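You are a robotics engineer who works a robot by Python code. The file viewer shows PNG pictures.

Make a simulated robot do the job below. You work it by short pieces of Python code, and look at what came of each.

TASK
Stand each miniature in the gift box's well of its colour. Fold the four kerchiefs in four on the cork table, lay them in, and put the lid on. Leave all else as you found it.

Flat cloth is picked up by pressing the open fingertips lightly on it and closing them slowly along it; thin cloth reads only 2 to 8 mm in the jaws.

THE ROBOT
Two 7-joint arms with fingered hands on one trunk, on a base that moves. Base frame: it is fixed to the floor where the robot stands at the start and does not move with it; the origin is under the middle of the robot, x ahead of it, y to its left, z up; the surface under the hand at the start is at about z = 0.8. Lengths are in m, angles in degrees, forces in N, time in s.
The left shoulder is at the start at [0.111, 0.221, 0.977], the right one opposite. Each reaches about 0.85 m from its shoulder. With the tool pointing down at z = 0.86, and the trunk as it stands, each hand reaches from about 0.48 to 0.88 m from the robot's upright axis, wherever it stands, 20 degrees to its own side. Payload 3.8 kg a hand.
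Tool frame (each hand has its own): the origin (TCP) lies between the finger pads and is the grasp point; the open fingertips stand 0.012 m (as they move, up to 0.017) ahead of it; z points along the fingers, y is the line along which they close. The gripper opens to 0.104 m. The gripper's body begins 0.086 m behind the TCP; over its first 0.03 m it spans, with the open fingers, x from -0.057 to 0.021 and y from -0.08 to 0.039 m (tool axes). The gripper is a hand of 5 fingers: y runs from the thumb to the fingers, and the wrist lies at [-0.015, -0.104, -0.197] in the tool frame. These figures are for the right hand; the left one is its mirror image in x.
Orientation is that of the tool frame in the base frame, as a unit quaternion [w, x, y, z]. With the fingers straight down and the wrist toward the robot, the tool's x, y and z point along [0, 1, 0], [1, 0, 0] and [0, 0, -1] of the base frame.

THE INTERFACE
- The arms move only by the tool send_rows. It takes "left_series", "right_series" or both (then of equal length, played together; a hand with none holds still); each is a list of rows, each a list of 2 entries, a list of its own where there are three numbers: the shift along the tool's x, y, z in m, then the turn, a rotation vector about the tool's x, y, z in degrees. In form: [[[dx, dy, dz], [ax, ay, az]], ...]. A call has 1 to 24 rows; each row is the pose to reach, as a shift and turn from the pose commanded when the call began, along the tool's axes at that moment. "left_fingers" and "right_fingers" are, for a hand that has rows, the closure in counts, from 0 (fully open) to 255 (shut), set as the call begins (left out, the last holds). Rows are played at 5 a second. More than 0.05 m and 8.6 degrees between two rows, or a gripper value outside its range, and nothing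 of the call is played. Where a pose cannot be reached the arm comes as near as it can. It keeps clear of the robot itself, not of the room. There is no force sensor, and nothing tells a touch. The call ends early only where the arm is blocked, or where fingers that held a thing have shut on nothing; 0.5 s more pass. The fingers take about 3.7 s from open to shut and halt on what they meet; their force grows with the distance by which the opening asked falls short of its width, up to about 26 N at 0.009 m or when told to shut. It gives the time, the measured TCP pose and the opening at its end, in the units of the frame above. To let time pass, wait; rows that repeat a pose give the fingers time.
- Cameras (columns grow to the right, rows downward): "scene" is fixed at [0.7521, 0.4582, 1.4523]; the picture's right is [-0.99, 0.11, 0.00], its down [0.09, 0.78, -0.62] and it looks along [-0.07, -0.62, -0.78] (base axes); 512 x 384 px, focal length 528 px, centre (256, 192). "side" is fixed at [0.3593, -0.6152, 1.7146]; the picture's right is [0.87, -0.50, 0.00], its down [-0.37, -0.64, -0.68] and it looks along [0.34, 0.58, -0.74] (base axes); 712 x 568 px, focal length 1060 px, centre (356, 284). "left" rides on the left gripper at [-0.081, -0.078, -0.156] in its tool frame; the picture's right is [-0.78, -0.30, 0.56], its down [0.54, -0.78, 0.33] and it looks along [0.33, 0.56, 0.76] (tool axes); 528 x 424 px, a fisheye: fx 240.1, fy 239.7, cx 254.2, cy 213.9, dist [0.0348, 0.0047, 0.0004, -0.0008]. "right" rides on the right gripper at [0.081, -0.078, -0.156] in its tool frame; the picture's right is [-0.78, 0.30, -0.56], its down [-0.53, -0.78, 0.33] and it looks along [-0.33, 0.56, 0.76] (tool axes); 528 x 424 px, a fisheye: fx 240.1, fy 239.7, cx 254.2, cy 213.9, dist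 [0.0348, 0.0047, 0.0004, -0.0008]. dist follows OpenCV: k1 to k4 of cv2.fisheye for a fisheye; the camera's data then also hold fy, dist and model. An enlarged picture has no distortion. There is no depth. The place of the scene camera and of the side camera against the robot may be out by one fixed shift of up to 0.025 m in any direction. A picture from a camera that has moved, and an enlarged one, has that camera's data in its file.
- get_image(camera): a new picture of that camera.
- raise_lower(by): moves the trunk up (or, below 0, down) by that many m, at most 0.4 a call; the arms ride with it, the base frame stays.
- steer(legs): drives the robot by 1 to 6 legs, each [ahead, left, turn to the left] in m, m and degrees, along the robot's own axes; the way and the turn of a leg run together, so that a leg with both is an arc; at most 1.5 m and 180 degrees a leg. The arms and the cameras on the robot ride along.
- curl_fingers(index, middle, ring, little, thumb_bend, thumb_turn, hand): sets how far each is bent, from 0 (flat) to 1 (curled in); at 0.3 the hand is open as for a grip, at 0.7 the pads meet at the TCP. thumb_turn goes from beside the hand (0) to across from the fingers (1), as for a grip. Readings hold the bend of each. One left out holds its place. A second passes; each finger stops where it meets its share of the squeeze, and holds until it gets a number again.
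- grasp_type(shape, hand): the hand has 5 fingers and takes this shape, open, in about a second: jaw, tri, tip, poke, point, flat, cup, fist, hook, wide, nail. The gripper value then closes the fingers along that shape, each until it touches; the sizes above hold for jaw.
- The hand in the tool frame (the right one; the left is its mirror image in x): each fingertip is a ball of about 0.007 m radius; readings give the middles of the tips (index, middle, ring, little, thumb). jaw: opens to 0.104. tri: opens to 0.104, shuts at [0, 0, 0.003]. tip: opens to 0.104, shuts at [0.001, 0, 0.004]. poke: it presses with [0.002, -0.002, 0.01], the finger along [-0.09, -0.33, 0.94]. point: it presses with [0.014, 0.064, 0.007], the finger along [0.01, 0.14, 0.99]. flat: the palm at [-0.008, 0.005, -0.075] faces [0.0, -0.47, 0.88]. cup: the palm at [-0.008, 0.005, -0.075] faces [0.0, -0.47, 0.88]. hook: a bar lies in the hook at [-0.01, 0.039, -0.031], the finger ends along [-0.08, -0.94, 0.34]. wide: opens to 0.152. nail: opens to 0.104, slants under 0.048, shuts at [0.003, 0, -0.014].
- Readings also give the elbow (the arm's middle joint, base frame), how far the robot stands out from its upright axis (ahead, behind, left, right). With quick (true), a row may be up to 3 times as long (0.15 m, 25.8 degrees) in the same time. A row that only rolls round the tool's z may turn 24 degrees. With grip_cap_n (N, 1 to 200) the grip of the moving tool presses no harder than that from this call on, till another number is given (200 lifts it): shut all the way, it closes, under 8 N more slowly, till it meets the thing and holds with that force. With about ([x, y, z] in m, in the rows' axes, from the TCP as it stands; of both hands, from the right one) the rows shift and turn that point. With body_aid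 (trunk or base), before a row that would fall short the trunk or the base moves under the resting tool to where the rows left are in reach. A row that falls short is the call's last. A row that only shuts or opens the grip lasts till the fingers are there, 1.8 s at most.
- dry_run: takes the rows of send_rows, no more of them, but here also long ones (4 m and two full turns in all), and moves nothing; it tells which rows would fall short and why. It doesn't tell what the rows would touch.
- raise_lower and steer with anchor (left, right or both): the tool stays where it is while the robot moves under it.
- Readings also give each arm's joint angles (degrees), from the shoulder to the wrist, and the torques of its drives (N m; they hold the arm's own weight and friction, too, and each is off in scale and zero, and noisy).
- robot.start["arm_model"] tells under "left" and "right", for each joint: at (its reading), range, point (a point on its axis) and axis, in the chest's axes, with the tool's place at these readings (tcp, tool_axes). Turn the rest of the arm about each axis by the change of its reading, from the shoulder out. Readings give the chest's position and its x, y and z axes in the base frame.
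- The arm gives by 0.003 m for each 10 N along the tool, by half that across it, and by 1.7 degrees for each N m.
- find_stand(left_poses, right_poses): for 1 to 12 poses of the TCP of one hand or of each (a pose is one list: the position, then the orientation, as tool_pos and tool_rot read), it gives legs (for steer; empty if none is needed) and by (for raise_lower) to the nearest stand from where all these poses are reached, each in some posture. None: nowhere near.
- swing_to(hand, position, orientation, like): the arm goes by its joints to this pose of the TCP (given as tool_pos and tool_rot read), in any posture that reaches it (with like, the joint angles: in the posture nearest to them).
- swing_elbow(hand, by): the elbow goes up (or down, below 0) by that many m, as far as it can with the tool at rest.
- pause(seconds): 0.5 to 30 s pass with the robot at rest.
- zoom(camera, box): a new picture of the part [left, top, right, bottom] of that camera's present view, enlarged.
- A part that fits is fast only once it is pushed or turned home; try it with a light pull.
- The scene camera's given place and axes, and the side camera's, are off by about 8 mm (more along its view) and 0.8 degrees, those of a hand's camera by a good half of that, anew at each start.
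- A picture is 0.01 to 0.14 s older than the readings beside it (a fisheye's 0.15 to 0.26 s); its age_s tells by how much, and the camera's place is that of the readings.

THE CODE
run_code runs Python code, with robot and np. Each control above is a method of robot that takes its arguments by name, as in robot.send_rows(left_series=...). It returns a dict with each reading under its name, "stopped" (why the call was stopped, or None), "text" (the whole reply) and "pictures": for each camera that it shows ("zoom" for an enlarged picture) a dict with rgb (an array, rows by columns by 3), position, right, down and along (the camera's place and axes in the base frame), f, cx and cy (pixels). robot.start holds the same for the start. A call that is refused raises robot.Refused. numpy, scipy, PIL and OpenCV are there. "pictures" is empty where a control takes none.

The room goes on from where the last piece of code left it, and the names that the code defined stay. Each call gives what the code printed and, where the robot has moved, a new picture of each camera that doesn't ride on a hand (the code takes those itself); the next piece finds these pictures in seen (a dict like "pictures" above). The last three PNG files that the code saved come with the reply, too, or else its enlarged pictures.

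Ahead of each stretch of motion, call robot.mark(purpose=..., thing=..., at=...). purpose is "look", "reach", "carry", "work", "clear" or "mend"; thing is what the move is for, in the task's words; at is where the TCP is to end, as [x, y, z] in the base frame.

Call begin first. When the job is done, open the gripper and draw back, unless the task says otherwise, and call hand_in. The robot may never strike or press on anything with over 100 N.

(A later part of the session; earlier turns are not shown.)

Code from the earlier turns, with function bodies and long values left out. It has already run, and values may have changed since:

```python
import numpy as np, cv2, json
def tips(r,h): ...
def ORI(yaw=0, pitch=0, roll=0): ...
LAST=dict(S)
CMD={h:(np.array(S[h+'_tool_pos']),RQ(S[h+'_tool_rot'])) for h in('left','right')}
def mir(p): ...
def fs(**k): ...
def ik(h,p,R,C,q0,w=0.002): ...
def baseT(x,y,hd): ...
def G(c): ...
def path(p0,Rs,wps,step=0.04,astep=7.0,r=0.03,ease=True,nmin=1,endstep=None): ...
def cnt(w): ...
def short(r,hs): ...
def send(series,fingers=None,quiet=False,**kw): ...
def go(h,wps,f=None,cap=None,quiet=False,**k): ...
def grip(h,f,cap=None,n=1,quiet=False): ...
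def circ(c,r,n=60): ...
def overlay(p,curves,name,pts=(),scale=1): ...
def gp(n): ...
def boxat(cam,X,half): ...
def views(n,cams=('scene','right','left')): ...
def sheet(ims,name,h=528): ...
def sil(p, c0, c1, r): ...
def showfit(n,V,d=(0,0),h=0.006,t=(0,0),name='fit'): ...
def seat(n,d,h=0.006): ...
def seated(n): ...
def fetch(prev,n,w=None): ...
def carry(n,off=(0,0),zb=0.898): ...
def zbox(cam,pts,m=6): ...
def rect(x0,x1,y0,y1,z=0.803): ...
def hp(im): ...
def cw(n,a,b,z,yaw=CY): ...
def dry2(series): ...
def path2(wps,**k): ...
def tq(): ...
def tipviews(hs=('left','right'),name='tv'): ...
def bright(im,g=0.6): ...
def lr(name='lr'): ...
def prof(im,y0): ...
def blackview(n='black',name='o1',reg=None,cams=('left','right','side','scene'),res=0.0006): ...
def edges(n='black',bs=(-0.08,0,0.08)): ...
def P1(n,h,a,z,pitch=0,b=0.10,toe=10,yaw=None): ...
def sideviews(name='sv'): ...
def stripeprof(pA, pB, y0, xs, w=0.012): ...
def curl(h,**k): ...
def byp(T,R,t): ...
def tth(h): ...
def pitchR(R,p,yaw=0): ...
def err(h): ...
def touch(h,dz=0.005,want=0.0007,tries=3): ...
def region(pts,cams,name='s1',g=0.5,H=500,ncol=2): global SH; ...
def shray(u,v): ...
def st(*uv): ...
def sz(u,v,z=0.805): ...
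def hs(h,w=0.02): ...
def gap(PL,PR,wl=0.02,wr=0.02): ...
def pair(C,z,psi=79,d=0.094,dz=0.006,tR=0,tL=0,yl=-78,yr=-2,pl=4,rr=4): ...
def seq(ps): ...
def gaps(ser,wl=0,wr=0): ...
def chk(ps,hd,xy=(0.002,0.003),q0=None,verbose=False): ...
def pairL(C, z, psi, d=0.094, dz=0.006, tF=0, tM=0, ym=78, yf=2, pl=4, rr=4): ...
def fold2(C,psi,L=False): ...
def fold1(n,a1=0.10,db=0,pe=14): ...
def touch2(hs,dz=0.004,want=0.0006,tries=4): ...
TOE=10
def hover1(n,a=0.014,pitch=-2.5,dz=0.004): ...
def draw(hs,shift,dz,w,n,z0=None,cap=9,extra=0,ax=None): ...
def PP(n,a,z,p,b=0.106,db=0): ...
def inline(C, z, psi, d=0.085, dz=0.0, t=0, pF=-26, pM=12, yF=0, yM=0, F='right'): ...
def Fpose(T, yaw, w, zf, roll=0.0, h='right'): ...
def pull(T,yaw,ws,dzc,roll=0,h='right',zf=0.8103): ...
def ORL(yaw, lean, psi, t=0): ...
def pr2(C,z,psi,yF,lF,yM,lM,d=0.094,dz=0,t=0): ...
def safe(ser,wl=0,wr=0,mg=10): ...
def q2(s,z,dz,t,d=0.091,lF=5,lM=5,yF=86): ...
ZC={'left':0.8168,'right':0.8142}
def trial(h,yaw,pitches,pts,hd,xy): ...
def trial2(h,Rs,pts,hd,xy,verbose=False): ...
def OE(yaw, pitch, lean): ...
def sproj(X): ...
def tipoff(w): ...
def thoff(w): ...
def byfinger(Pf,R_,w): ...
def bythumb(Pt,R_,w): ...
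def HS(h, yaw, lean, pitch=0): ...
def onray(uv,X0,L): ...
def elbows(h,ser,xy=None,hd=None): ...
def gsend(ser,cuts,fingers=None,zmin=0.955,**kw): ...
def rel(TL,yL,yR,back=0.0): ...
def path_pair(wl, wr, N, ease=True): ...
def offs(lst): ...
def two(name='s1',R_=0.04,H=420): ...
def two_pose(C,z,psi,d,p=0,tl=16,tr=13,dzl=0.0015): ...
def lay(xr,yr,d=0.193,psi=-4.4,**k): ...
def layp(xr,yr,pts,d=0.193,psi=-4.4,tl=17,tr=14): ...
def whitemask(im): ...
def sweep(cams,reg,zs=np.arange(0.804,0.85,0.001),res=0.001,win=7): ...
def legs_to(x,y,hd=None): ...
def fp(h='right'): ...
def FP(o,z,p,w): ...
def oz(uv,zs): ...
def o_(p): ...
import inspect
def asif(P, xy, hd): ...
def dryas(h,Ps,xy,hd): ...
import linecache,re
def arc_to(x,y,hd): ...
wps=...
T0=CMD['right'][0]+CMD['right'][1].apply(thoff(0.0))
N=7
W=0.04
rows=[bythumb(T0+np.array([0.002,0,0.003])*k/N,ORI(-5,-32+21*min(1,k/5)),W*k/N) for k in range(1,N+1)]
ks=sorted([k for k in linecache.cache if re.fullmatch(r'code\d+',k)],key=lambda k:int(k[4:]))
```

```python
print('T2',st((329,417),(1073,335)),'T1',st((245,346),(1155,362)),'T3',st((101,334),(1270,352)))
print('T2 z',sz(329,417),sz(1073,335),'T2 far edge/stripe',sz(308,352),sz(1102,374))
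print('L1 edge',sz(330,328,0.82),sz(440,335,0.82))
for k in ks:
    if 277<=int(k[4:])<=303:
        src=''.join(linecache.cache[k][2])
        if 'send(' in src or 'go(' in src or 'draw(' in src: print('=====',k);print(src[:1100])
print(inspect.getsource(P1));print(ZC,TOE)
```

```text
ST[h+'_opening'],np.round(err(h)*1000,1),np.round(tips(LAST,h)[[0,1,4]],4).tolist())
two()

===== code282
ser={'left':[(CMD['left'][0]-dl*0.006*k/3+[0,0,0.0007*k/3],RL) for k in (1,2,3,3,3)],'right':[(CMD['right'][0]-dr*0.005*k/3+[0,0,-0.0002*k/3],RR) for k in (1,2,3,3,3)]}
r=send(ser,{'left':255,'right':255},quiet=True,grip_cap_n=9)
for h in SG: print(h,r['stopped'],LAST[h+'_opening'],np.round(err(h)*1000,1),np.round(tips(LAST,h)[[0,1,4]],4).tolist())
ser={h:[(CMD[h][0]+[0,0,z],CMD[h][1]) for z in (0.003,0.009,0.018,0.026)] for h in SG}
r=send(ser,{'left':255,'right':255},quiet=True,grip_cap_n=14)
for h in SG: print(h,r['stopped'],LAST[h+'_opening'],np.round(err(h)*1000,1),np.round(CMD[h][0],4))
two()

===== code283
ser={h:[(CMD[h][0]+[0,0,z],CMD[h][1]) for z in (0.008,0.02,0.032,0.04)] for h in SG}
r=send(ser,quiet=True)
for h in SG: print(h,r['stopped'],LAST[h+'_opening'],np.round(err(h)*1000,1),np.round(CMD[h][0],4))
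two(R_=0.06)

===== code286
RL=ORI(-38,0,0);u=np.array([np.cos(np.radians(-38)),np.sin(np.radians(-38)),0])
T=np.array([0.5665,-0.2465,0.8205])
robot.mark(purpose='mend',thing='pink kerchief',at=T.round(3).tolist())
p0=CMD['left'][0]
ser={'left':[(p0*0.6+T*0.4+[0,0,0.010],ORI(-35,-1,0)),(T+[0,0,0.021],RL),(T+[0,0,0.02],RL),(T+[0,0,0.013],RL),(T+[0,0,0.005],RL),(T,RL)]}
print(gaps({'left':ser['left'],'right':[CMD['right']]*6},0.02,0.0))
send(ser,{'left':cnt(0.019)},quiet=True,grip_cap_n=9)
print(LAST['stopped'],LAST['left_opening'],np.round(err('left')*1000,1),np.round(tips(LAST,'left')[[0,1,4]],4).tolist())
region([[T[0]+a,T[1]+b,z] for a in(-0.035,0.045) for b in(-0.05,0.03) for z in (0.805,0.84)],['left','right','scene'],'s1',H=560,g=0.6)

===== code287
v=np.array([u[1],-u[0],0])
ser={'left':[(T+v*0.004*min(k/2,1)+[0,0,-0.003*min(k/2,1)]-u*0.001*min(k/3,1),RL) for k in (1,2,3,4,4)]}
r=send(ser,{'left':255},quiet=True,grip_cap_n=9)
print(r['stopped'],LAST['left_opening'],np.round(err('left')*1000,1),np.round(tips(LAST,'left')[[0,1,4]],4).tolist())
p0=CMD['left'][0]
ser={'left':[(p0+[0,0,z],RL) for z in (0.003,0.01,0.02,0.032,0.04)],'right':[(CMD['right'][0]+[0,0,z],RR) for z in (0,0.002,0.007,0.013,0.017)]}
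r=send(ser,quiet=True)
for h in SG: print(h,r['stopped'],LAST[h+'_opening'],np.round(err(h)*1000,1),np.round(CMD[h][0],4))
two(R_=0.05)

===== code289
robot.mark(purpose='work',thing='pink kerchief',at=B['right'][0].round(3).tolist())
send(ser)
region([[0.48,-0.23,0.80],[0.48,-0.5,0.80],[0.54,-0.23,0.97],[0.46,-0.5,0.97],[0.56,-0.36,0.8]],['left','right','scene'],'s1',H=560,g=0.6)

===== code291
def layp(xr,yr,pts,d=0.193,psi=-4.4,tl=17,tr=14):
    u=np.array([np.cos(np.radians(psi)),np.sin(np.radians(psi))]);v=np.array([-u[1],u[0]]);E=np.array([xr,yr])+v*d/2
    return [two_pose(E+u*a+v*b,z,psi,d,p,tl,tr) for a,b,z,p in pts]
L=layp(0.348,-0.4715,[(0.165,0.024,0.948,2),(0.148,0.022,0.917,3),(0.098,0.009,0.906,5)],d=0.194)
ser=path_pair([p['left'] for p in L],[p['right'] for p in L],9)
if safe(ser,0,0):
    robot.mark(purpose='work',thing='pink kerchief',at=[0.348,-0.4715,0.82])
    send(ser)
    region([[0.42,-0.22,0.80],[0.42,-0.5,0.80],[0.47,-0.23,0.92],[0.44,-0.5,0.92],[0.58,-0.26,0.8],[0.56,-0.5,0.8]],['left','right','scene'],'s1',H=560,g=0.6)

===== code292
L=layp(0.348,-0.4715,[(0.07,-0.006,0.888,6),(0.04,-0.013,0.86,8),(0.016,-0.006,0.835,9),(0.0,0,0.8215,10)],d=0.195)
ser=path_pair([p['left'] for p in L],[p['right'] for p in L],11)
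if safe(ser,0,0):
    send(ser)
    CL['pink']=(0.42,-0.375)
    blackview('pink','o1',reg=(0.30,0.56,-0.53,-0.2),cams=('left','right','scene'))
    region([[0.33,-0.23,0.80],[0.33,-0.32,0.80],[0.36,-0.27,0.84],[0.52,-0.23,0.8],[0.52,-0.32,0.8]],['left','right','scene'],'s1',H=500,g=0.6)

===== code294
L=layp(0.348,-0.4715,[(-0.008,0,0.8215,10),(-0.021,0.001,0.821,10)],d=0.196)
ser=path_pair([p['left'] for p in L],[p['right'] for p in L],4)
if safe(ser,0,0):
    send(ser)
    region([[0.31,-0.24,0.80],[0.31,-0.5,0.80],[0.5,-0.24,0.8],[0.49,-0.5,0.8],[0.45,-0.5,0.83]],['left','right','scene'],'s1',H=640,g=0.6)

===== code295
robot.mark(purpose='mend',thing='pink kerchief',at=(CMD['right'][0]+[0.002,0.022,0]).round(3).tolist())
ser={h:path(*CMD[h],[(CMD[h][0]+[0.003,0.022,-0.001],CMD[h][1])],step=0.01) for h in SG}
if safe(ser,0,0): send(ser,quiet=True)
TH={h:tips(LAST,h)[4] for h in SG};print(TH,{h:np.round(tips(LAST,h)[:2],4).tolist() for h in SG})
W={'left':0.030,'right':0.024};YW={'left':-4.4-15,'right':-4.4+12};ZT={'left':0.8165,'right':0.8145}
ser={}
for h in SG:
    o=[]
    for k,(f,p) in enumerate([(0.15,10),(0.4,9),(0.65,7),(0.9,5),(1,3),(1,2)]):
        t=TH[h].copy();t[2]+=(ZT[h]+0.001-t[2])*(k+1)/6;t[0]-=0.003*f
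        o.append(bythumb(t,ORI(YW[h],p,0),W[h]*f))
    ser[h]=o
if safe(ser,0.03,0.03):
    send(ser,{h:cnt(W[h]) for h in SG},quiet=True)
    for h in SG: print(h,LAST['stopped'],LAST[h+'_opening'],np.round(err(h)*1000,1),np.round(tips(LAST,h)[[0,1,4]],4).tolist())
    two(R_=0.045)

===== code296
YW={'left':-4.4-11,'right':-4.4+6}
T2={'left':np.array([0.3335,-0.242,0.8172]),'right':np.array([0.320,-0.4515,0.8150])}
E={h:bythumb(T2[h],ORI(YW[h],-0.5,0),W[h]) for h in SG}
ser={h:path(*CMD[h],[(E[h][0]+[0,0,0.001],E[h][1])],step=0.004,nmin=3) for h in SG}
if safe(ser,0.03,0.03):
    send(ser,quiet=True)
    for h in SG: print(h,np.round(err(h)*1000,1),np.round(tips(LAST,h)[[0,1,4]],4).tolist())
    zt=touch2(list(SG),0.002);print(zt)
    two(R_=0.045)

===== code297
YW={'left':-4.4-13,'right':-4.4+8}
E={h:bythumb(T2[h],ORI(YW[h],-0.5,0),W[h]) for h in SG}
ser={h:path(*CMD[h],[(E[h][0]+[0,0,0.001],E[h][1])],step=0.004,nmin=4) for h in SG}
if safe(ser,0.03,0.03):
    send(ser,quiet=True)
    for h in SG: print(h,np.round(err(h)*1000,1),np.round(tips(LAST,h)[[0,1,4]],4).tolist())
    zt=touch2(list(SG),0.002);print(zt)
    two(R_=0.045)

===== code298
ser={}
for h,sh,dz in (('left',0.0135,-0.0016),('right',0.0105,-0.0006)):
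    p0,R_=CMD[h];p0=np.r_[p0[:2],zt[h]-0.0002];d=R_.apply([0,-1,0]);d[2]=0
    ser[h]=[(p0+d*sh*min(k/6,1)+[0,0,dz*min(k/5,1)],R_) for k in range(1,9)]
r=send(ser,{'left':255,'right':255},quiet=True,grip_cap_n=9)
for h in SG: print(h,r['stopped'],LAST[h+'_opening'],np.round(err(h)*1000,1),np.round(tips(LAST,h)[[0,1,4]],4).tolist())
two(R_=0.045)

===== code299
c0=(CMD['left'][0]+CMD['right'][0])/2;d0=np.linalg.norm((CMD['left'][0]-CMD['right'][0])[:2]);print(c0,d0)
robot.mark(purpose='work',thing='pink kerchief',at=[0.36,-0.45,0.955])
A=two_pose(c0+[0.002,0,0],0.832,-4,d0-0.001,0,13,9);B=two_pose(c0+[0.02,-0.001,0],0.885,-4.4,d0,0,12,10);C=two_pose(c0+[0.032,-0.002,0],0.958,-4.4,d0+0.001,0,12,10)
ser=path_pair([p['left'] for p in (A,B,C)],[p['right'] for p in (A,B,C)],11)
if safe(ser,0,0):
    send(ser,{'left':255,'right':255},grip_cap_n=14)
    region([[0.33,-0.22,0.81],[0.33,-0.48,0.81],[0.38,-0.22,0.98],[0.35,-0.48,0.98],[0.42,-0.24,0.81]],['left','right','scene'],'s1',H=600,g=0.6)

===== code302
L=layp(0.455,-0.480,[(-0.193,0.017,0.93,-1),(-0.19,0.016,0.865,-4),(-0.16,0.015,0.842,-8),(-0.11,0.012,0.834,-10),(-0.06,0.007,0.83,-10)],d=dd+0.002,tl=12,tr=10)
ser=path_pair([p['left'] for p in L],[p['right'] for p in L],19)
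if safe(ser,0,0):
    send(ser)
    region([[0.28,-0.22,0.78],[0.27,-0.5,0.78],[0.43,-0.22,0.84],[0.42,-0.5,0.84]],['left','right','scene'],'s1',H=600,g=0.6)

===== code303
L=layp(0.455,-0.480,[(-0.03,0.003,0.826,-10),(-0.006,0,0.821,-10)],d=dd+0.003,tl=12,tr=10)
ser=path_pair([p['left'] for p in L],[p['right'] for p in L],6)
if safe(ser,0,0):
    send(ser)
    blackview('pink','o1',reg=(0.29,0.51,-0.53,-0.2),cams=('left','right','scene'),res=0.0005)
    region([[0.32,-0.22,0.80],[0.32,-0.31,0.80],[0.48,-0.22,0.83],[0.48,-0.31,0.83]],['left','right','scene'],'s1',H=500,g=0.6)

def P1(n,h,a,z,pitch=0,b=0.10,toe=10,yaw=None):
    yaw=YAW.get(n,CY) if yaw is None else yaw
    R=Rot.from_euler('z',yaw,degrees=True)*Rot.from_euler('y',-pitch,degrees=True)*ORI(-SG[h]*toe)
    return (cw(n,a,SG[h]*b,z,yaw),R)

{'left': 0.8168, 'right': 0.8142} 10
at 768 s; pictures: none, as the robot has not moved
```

```python
print('T2',st((329,417),(1073,335)),'T1',st((245,346),(1155,362)),'T3',st((101,334),(1270,352)))
print('T2 z',sz(329,417),sz(1073,335),'T2 far edge/stripe',sz(308,352),sz(1102,374))
print('L1 edge',sz(330,328,0.82),sz(440,335,0.82))
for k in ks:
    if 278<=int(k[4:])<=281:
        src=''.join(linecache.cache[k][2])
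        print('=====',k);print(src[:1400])
```

```text
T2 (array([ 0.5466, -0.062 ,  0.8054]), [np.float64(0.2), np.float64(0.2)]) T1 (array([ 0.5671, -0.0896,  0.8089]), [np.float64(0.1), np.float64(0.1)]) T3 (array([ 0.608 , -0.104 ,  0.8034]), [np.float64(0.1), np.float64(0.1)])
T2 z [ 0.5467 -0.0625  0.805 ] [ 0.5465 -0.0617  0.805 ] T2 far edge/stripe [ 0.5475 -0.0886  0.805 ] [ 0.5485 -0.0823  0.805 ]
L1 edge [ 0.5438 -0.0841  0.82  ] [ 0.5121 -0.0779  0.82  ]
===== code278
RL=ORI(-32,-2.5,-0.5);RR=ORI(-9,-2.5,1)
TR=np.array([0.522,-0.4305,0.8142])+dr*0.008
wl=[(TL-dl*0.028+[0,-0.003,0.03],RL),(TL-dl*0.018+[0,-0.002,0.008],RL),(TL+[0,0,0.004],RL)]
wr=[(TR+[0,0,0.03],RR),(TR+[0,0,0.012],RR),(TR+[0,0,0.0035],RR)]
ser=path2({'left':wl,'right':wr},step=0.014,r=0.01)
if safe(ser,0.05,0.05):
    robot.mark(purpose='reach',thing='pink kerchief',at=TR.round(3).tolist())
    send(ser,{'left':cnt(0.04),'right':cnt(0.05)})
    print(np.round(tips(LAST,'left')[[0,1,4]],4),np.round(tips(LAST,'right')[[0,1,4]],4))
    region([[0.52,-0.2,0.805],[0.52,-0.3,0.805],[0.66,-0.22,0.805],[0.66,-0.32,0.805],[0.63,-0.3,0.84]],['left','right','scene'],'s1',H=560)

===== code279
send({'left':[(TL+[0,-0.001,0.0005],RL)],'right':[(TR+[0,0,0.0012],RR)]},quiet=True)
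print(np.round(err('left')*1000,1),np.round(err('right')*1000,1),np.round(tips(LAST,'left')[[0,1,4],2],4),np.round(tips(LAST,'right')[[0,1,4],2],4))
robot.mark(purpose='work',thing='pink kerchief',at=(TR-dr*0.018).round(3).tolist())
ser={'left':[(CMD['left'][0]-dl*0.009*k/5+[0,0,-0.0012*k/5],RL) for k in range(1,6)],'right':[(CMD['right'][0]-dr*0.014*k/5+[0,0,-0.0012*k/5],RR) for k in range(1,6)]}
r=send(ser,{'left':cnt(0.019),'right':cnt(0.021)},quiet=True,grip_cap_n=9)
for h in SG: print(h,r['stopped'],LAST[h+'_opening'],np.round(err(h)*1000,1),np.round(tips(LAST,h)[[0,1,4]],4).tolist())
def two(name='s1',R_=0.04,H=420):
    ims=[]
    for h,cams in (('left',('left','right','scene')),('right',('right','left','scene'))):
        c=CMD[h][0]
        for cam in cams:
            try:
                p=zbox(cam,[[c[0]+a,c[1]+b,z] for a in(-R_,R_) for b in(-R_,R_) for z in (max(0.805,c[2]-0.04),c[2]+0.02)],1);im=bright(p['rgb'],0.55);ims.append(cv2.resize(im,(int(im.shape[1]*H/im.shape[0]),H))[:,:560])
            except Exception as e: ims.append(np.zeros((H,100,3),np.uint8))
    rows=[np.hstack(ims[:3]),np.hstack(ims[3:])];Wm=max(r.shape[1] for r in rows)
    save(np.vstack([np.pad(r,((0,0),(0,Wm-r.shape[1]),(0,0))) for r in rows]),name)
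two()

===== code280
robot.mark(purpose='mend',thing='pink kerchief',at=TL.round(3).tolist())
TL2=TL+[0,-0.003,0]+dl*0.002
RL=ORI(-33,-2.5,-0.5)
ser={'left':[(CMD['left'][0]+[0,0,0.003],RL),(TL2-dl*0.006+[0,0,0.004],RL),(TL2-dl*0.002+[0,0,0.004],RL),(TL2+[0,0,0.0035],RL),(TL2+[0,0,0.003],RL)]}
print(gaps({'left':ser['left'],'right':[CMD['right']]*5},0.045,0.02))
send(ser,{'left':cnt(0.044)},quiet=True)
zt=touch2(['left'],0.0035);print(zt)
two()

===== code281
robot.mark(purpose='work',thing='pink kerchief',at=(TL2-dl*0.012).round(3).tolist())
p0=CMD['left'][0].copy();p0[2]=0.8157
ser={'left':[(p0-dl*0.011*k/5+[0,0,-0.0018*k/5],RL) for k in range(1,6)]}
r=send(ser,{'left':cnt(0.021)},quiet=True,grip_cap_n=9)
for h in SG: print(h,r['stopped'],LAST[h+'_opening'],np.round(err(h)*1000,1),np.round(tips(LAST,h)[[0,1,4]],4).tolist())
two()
at 768 s; pictures: none, as the robot has not moved
```

```python
for yw,rl in ((-95,0),(-90,0),(-90,6),(-90,-6),(-95,-8),(-95,8)):
    Rp=ORI(yw,-2.5,rl);W=0.025
    A=byfinger([0.533,-0.070,0.835],Rp,W);B=byfinger([0.533,-0.104,0.811],Rp,W)
    rows=path(*CMD['right'],[(CMD['right'][0]+[0.008,0,0.03],ORI(-12,-8)),(A[0]+[0,0,0.012],Rp),B],step=0.03,astep=8)
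    t=[l[:200] for l in dry2({'right':rows[:24]}).split('\n') if 'fingertips' not in l]
    print(yw,rl,len(rows),t,elbows('right',rows[-6::2]),gap(CMD['left'],rows[-1]), np.round(Rp.apply([0,0,-1]),2))
```

```text
-95 0 15 ['every row is in reach'] [(np.float64(1.056), -107, 0), (np.float64(1.041), -113, 0), (np.float64(1.032), -111, 0)] (213, 2, 29) [-0.   -0.04  1.  ]
-90 0 14 ['every row is in reach'] [(np.float64(1.061), -105, 0), (np.float64(1.048), -111, 0), (np.float64(1.038), -109, 0)] (208, 2, 29) [ 0.   -0.04  1.  ]
-90 6 14 ['every row is in reach'] [(np.float64(1.065), -103, 0), (np.float64(1.055), -108, 0), (np.float64(1.045), -106, 0)] (197, 2, 29) [-0.1  -0.04  0.99]
-90 -6 14 ['every row is in reach'] [(np.float64(1.054), -107, 0), (np.float64(1.035), -113, 0), (np.float64(1.026), -112, 0)] (220, 2, 29) [ 0.1  -0.04  0.99]
-95 -8 15 ['every row is in reach'] [(np.float64(1.044), -111, 0), (np.float64(1.014), -113, 2), (np.float64(0.987), -113, 0)] (231, 2, 29) [ 0.13 -0.06  0.99]
-95 8 15 ['every row is in reach'] [(np.float64(1.063), -104, 0), (np.float64(1.053), -109, 0), (np.float64(1.043), -107, 0)] (195, 2, 29) [-0.14 -0.03  0.99]
at 768 s; pictures: scene, side
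```

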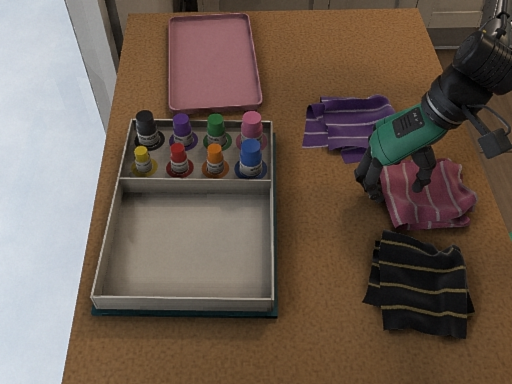

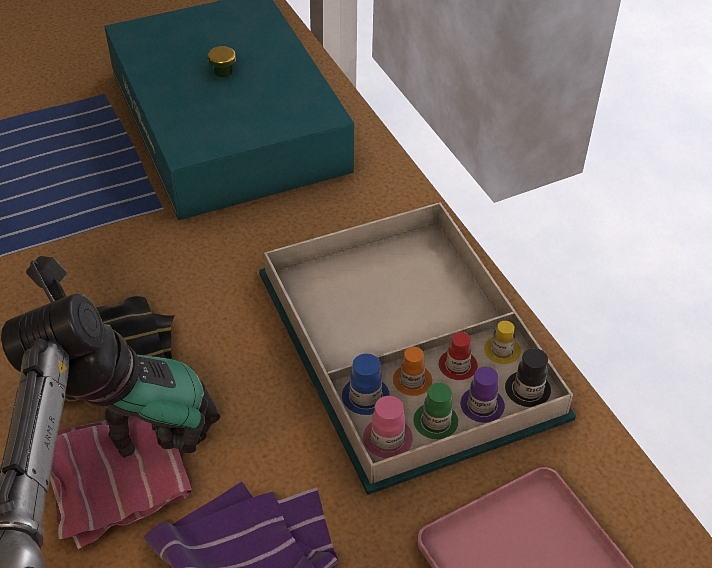

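```python
Rp=ORI(-95,-2.5,2);W=0.025
A=byfinger([0.5345,-0.069,0.8140],Rp,W)
rows=path(*CMD['right'],[(CMD['right'][0]+[0.012,0,0.028],ORI(-16,-8)),(A[0]+[0,0.004,0.028],ORI(-86,-2.5,2)),A],step=0.016,astep=8,r=0.015)
print(len(rows),[round(min((p+R_.apply(tipoff(0.03)))[2],(p+R_.apply(thoff(0.03)))[2]),3) for p,R_ in rows])
if safe({'right':rows},0.02,0.04):
    robot.mark(purpose='reach',thing='purple kerchief',at=A[0].round(3).tolist())
    send({'right':rows[:3]},quiet=True);send({'right':rows[3:]},{'right':cnt(W)},grip_cap_n=9);print(np.round(tips(LAST,'right'),4))
region(rect(0.48,0.59,-0.125,-0.02,0.805)+rect(0.48,0.59,-0.125,-0.02,0.83),['right','left','scene','side'],'s1')
```

```text
14 [np.float64(0.825), np.float64(0.84), np.float64(0.845), np.float64(0.845), np.float64(0.845), np.float64(0.845), np.float64(0.844), np.float64(0.844), np.float64(0.843), np.float64(0.842), np.float64(0.841), np.float64(0.831), np.float64(0.819), np.float64(0.814)]
gap 110 ['every row is in reach']
t=772.1 stopped=None
 right: pos [0.5358, -0.0499, 0.8185] err_mm [-0.2 -0.1 -0.3] rot_err [ 0.1  0.  -0.1] open 0.0261 q [122.4, -1.0, -107.7, 42.6, 85.8, -110.9, 134.9] right joints allow a turn about the tool's z of: [10.0, -210.0]
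[[ 0.5432 -0.0697  0.8138]
 [ 0.526  -0.0673  0.8134]
 [ 0.5092 -0.0428  0.8724]
 [ 0.4984 -0.0412  0.8799]
 [ 0.5378 -0.0284  0.8163]]
at 772 s; pictures: scene, side, s1.png
```

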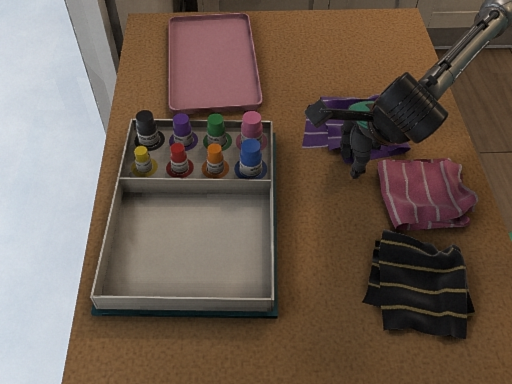

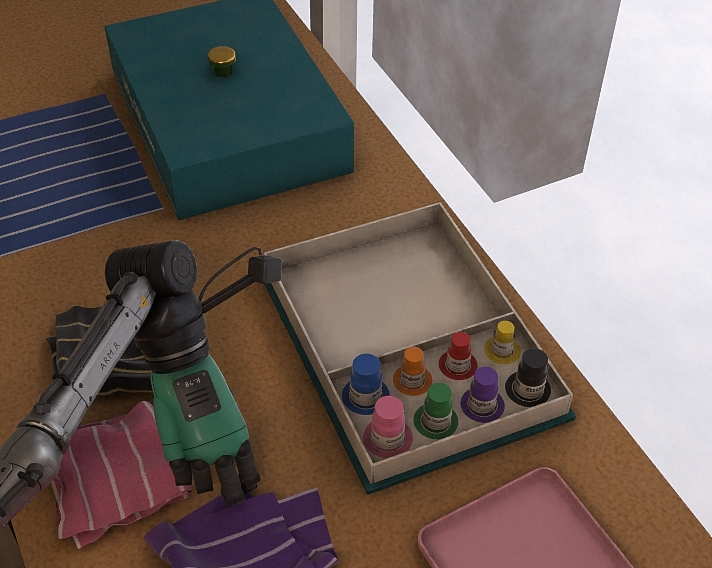

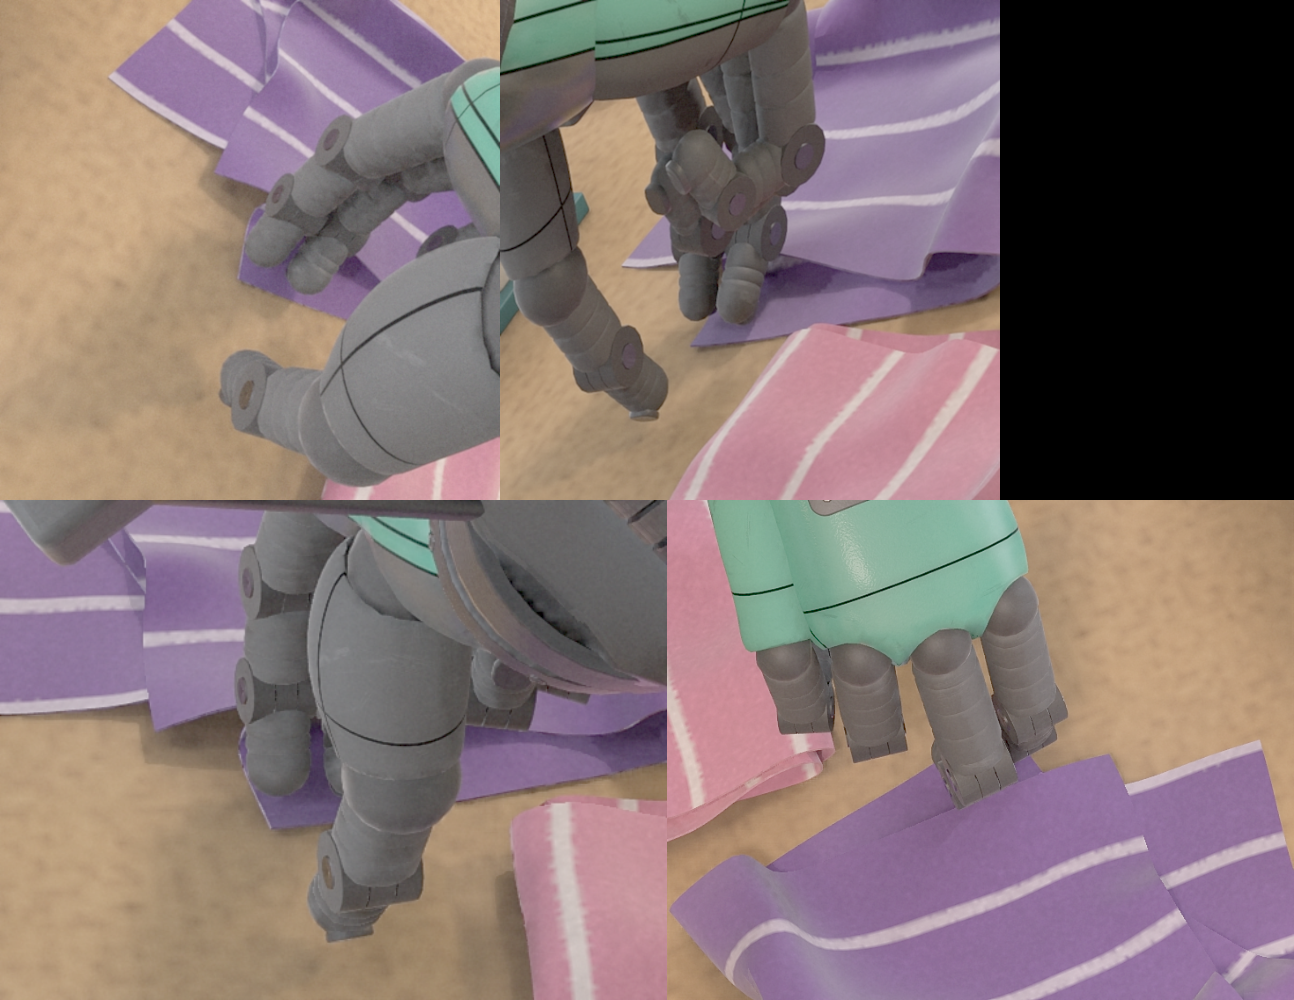

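```python
Rp=ORI(-95,1.0,2)
B=byfinger([0.5325,-0.095,0.8128],Rp,W)
rows=path(*CMD['right'],[B],step=0.006,ease=False)
print(len(rows))
if safe({'right':rows},0.02,0.03):
    send({'right':rows});print(np.round(tips(LAST,'right')[[0,1,4]],4))
region(rect(0.48,0.59,-0.135,-0.03,0.805)+rect(0.48,0.59,-0.135,-0.03,0.83),['right','left','scene','side'],'s1')
```

```text
5
gap 184 ['every row is in reach']
t=773.5 stopped=None
 right: pos [0.5344, -0.0765, 0.8169] err_mm [ 0.3 -1.   0.4] rot_err [-0.2  0.2 -0.1] open 0.0261 q [122.7, 2.0, -109.1, 46.5, 83.9, -112.2, 134.9] right joints allow a turn about the tool's z of: [10.0, -210.0]
[[ 0.5418 -0.0966  0.8135]
 [ 0.5245 -0.0942  0.813 ]
 [ 0.5364 -0.0552  0.8133]]
at 774 s; pictures: scene, side, s1.png
```

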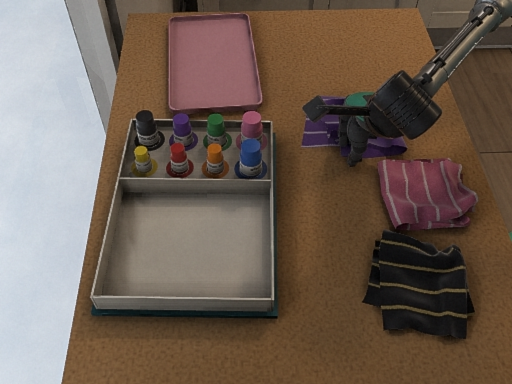

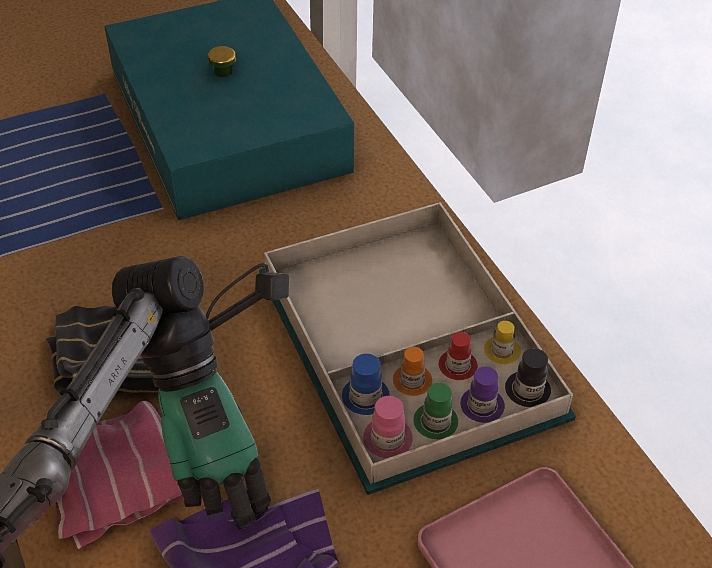

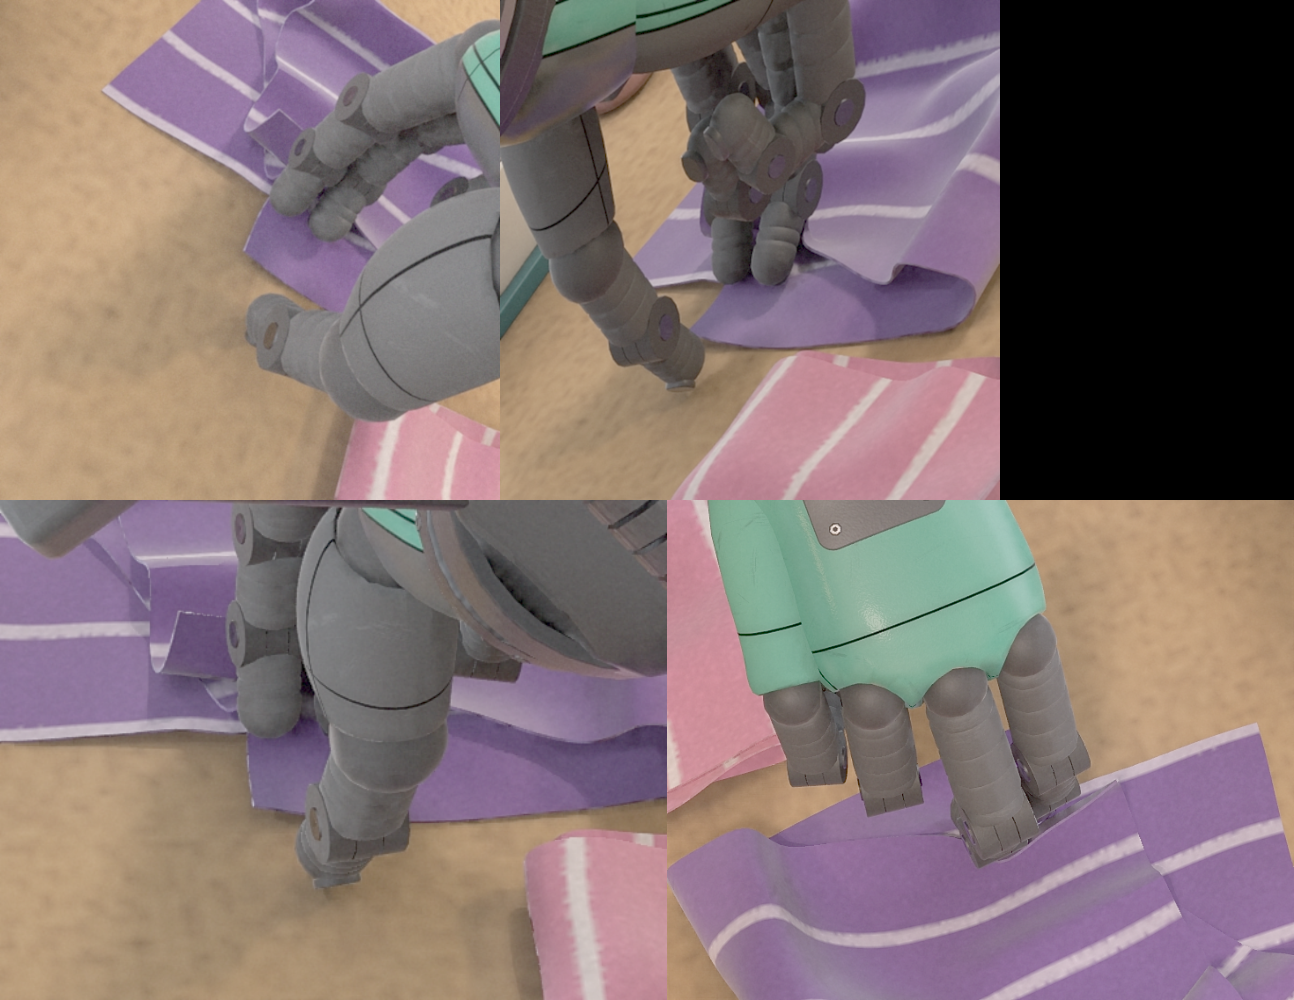

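```python
print('T2',st((252,806),(245,251),(692,331)),sz(252,806),sz(400,821))
print(sproj(tips(LAST,'right')[4]),sproj(tips(LAST,'right')[0]))
p0=CMD['right'][0]
send({'right':[(p0+[-0.002,-0.003,0],Rp)]},quiet=True)
zt=touch2(['right'],0.0022);print(zt,np.round(tips(LAST,'right')[[0,1,4]],4))
region(rect(0.49,0.58,-0.125,-0.04,0.805)+rect(0.49,0.58,-0.125,-0.04,0.82),['right','left','scene'],'s1')
```

```text
T2 (array([ 0.5489, -0.0765,  0.8063]), [np.float64(1.4), np.float64(2.6), np.float64(2.4)]) [ 0.5497 -0.0782  0.805 ] [ 0.5195 -0.0707  0.805 ]
[('right', [264, 332]), ('left', [684, 356]), ('scene', [343, 857]), ('side', [944, 680])] [('right', [283, 201]), ('left', [736, 250]), ('scene', [276, 712]), ('side', [1027, 784])]
right z 0.8143 press 1.1 tips [0.812  0.8115 0.8118]
{'right': np.float64(0.8147566325342949)} [[ 0.5399 -0.0989  0.812 ]
 [ 0.5226 -0.0965  0.8115]
 [ 0.5345 -0.0575  0.8118]]
at 775 s; pictures: scene, side, s1.png
```

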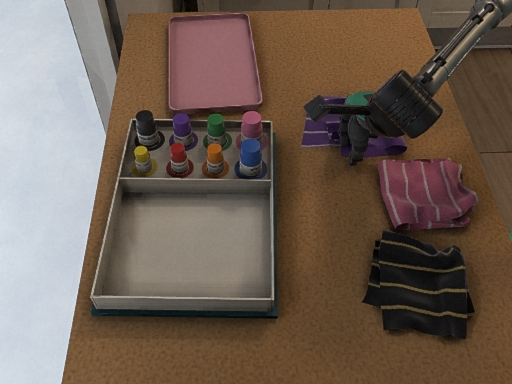

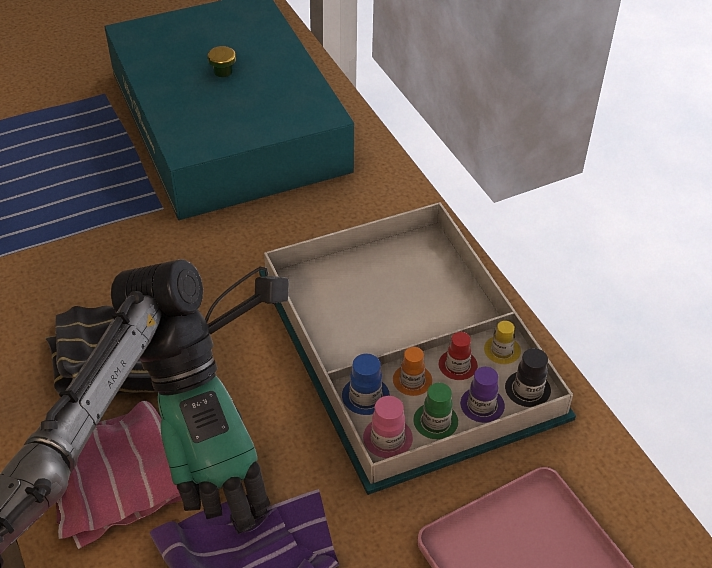

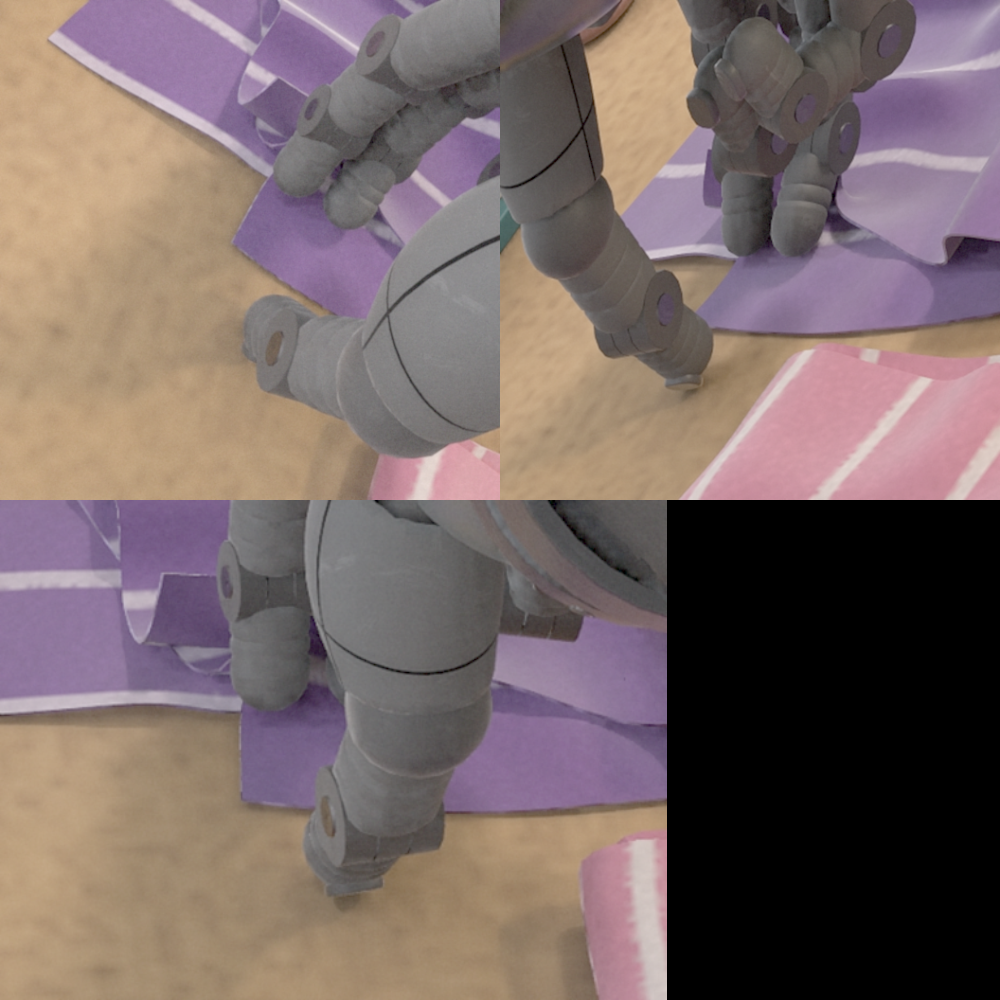

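```python
p0=CMD['right'][0].copy();Rq=ORI(-95,3.0,2);d=np.array([-0.087,-0.996,0])
C=byfinger([0.5310,-0.1125,0.8150],Rq,W)
rows=[(p0+[0,0,0.0085],Rp),(p0+d*0.007+[0,0,0.011],Rp),(np.r_[C[0][:2],p0[2]+0.009],Rq),C]
robot.mark(purpose='reach',thing='purple kerchief',at=C[0].round(3).tolist())
send({'right':rows},quiet=True);print(np.round(err('right')*1000,1),np.round(tips(LAST,'right')[[0,1,4]],4))
region(rect(0.49,0.58,-0.135,-0.05,0.805)+rect(0.49,0.58,-0.135,-0.05,0.82),['right','left','scene'],'s1')
```

```text
[ 0.3 -0.6 -0.1] [[ 0.5403 -0.1137  0.8152]
 [ 0.5232 -0.1124  0.8148]
 [ 0.5349 -0.0723  0.8135]]
at 776 s; pictures: scene, side, s1.png
```

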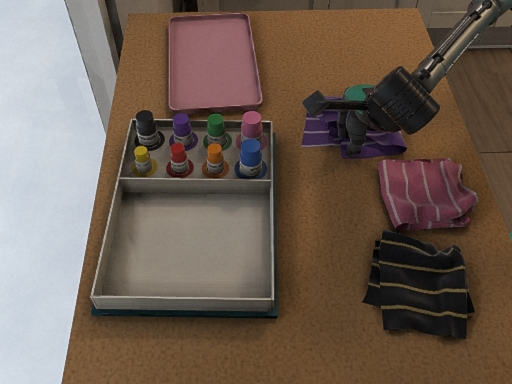

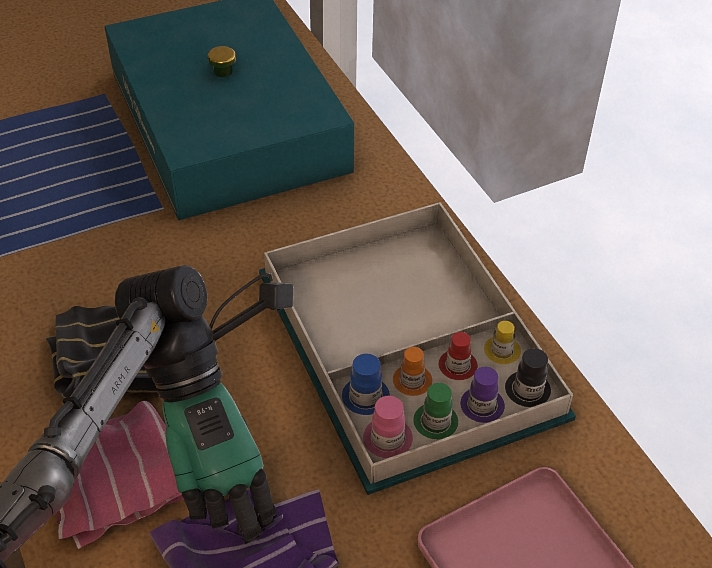

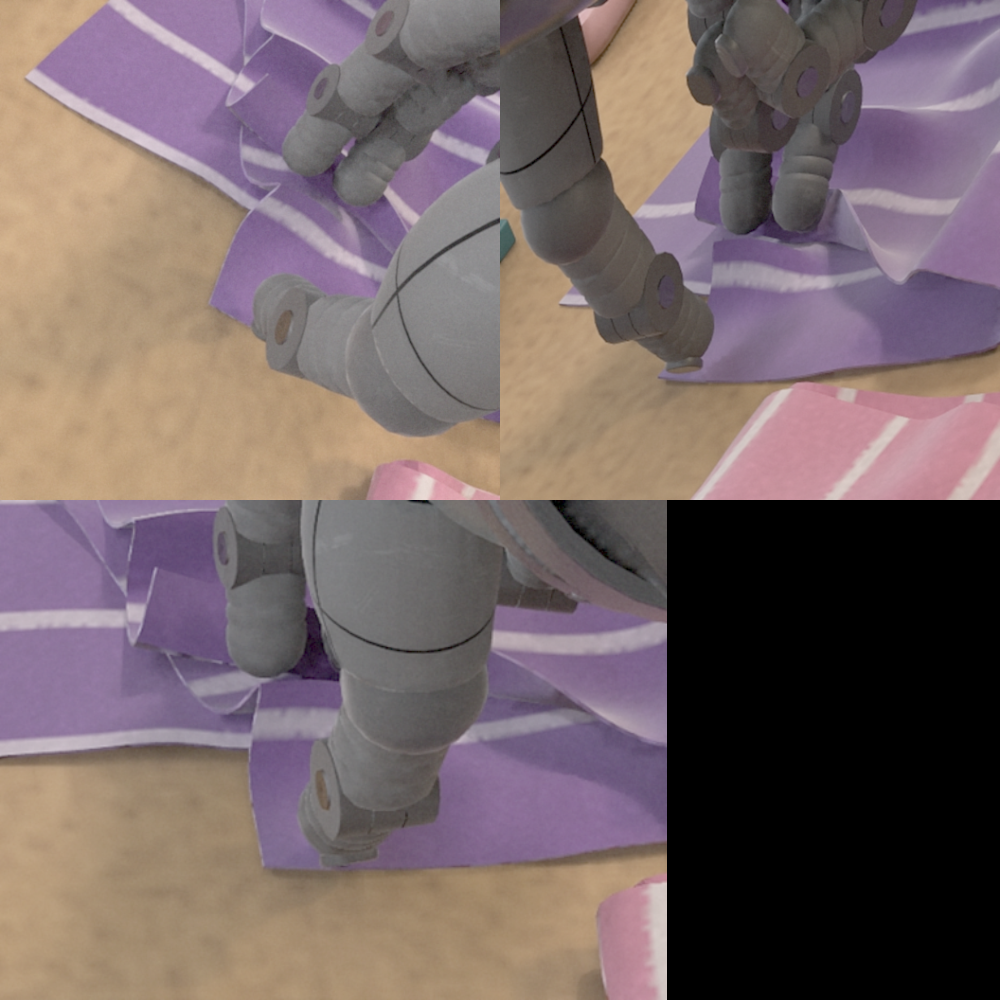

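```python
zt=touch2(['right'],0.0022);print(zt,np.round(tips(LAST,'right')[[0,1,4]],4))
p0=CMD['right'][0].copy();p0[2]=zt['right']-0.0002
robot.mark(purpose='work',thing='purple kerchief',at=(p0+d*0.01).round(3).tolist())
rows=[(p0+d*0.0095*min(k/5,1)+[0,0,-0.0009*min(k/5,1)],Rq) for k in range(1,8)]
r=send({'right':rows},{'right':255},quiet=True,grip_cap_n=9)
print(r['stopped'],LAST['right_opening'],np.round(err('right')*1000,1),np.round(tips(LAST,'right')[[0,1,4]],4).tolist())
region(rect(0.49,0.58,-0.135,-0.05,0.805)+rect(0.49,0.58,-0.135,-0.05,0.82),['right','left','scene'],'s1')
```

```text
right z 0.8158 press 0.6 tips [0.8136 0.8132 0.8127]
{'right': np.float64(0.8157715336397589)} [[ 0.5402 -0.1136  0.8136]
 [ 0.5231 -0.1123  0.8132]
 [ 0.5348 -0.0736  0.8127]]
None 0.0 [0.3 0.2 2.4] [[0.54, -0.104, 0.8135], [0.5226, -0.1045, 0.8128], [0.533, -0.0952, 0.8118]]
at 779 s; pictures: scene, side, s1.png
```

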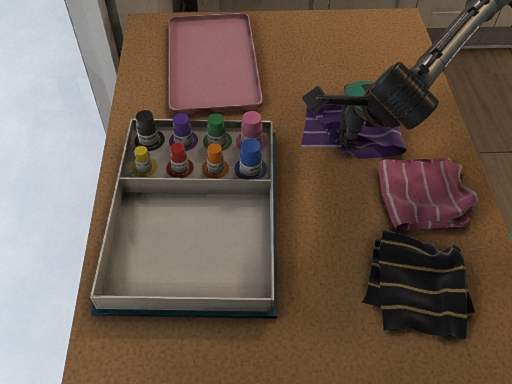

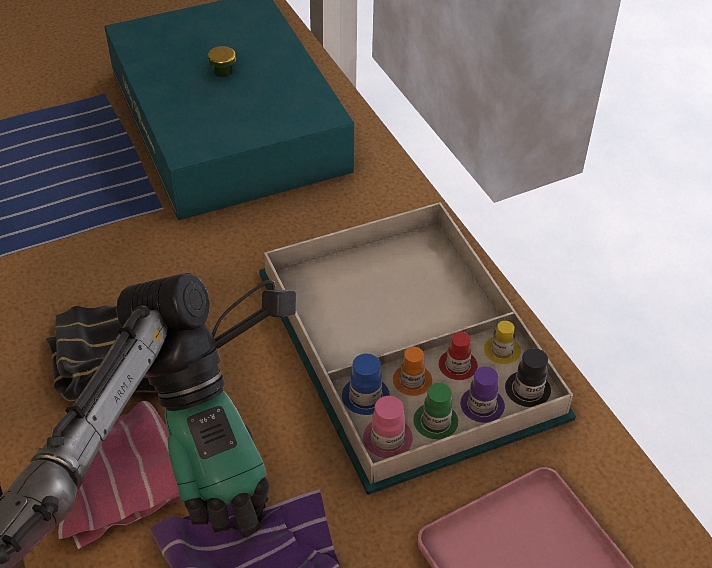

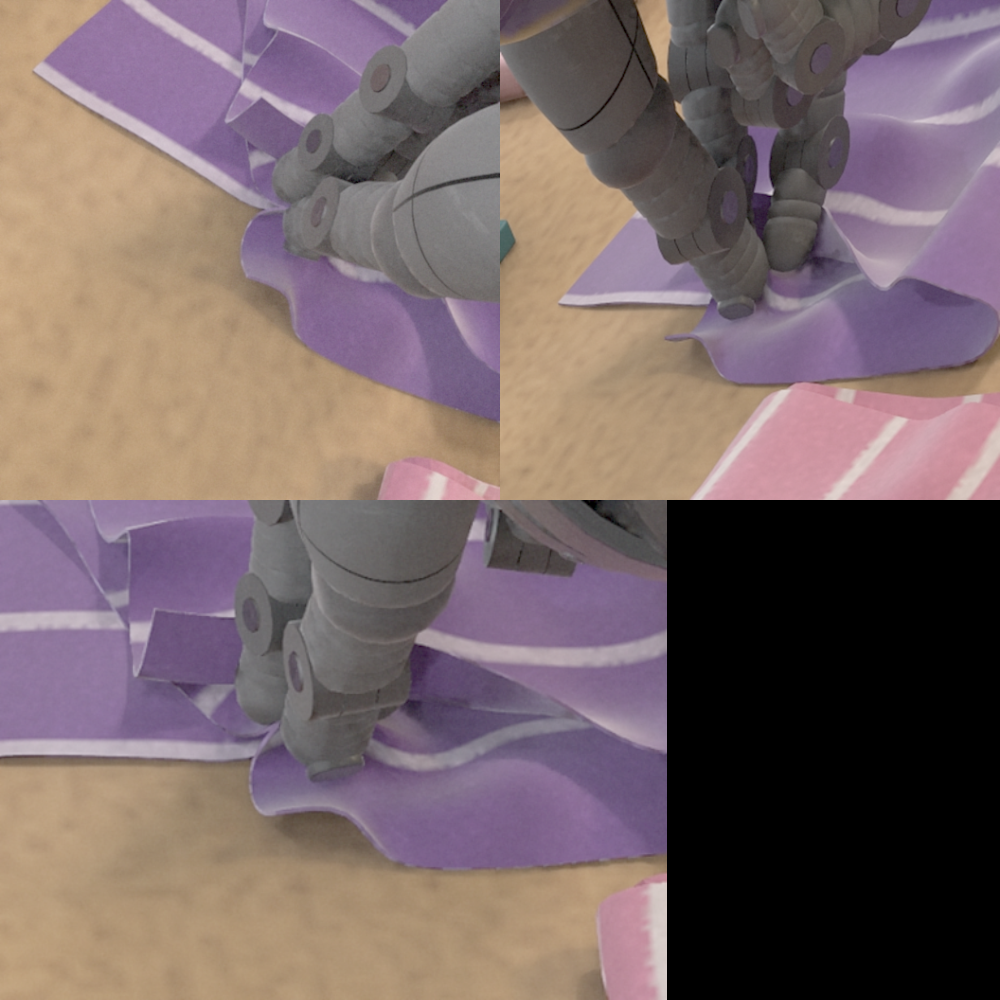

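```python
p0=CMD['right'][0].copy()
r=send({'right':[(p0+[0,0,z],Rq) for z in (0.004,0.011,0.019,0.024)]},{'right':255},quiet=True,grip_cap_n=14)
print(r['stopped'],LAST['right_opening'],np.round(err('right')*1000,1),np.round(tips(LAST,'right')[[0,1,4]],4).tolist())
region(rect(0.49,0.58,-0.135,-0.05,0.805)+rect(0.49,0.58,-0.135,-0.05,0.84),['right','left','scene','side'],'s1')
```

```text
None 0.0 [-0.5 -0.4  0.6] [[0.5404, -0.1012, 0.8373], [0.5198, -0.0977, 0.8364], [0.5304, -0.1025, 0.8366]]
at 781 s; pictures: scene, side, s1.png
```

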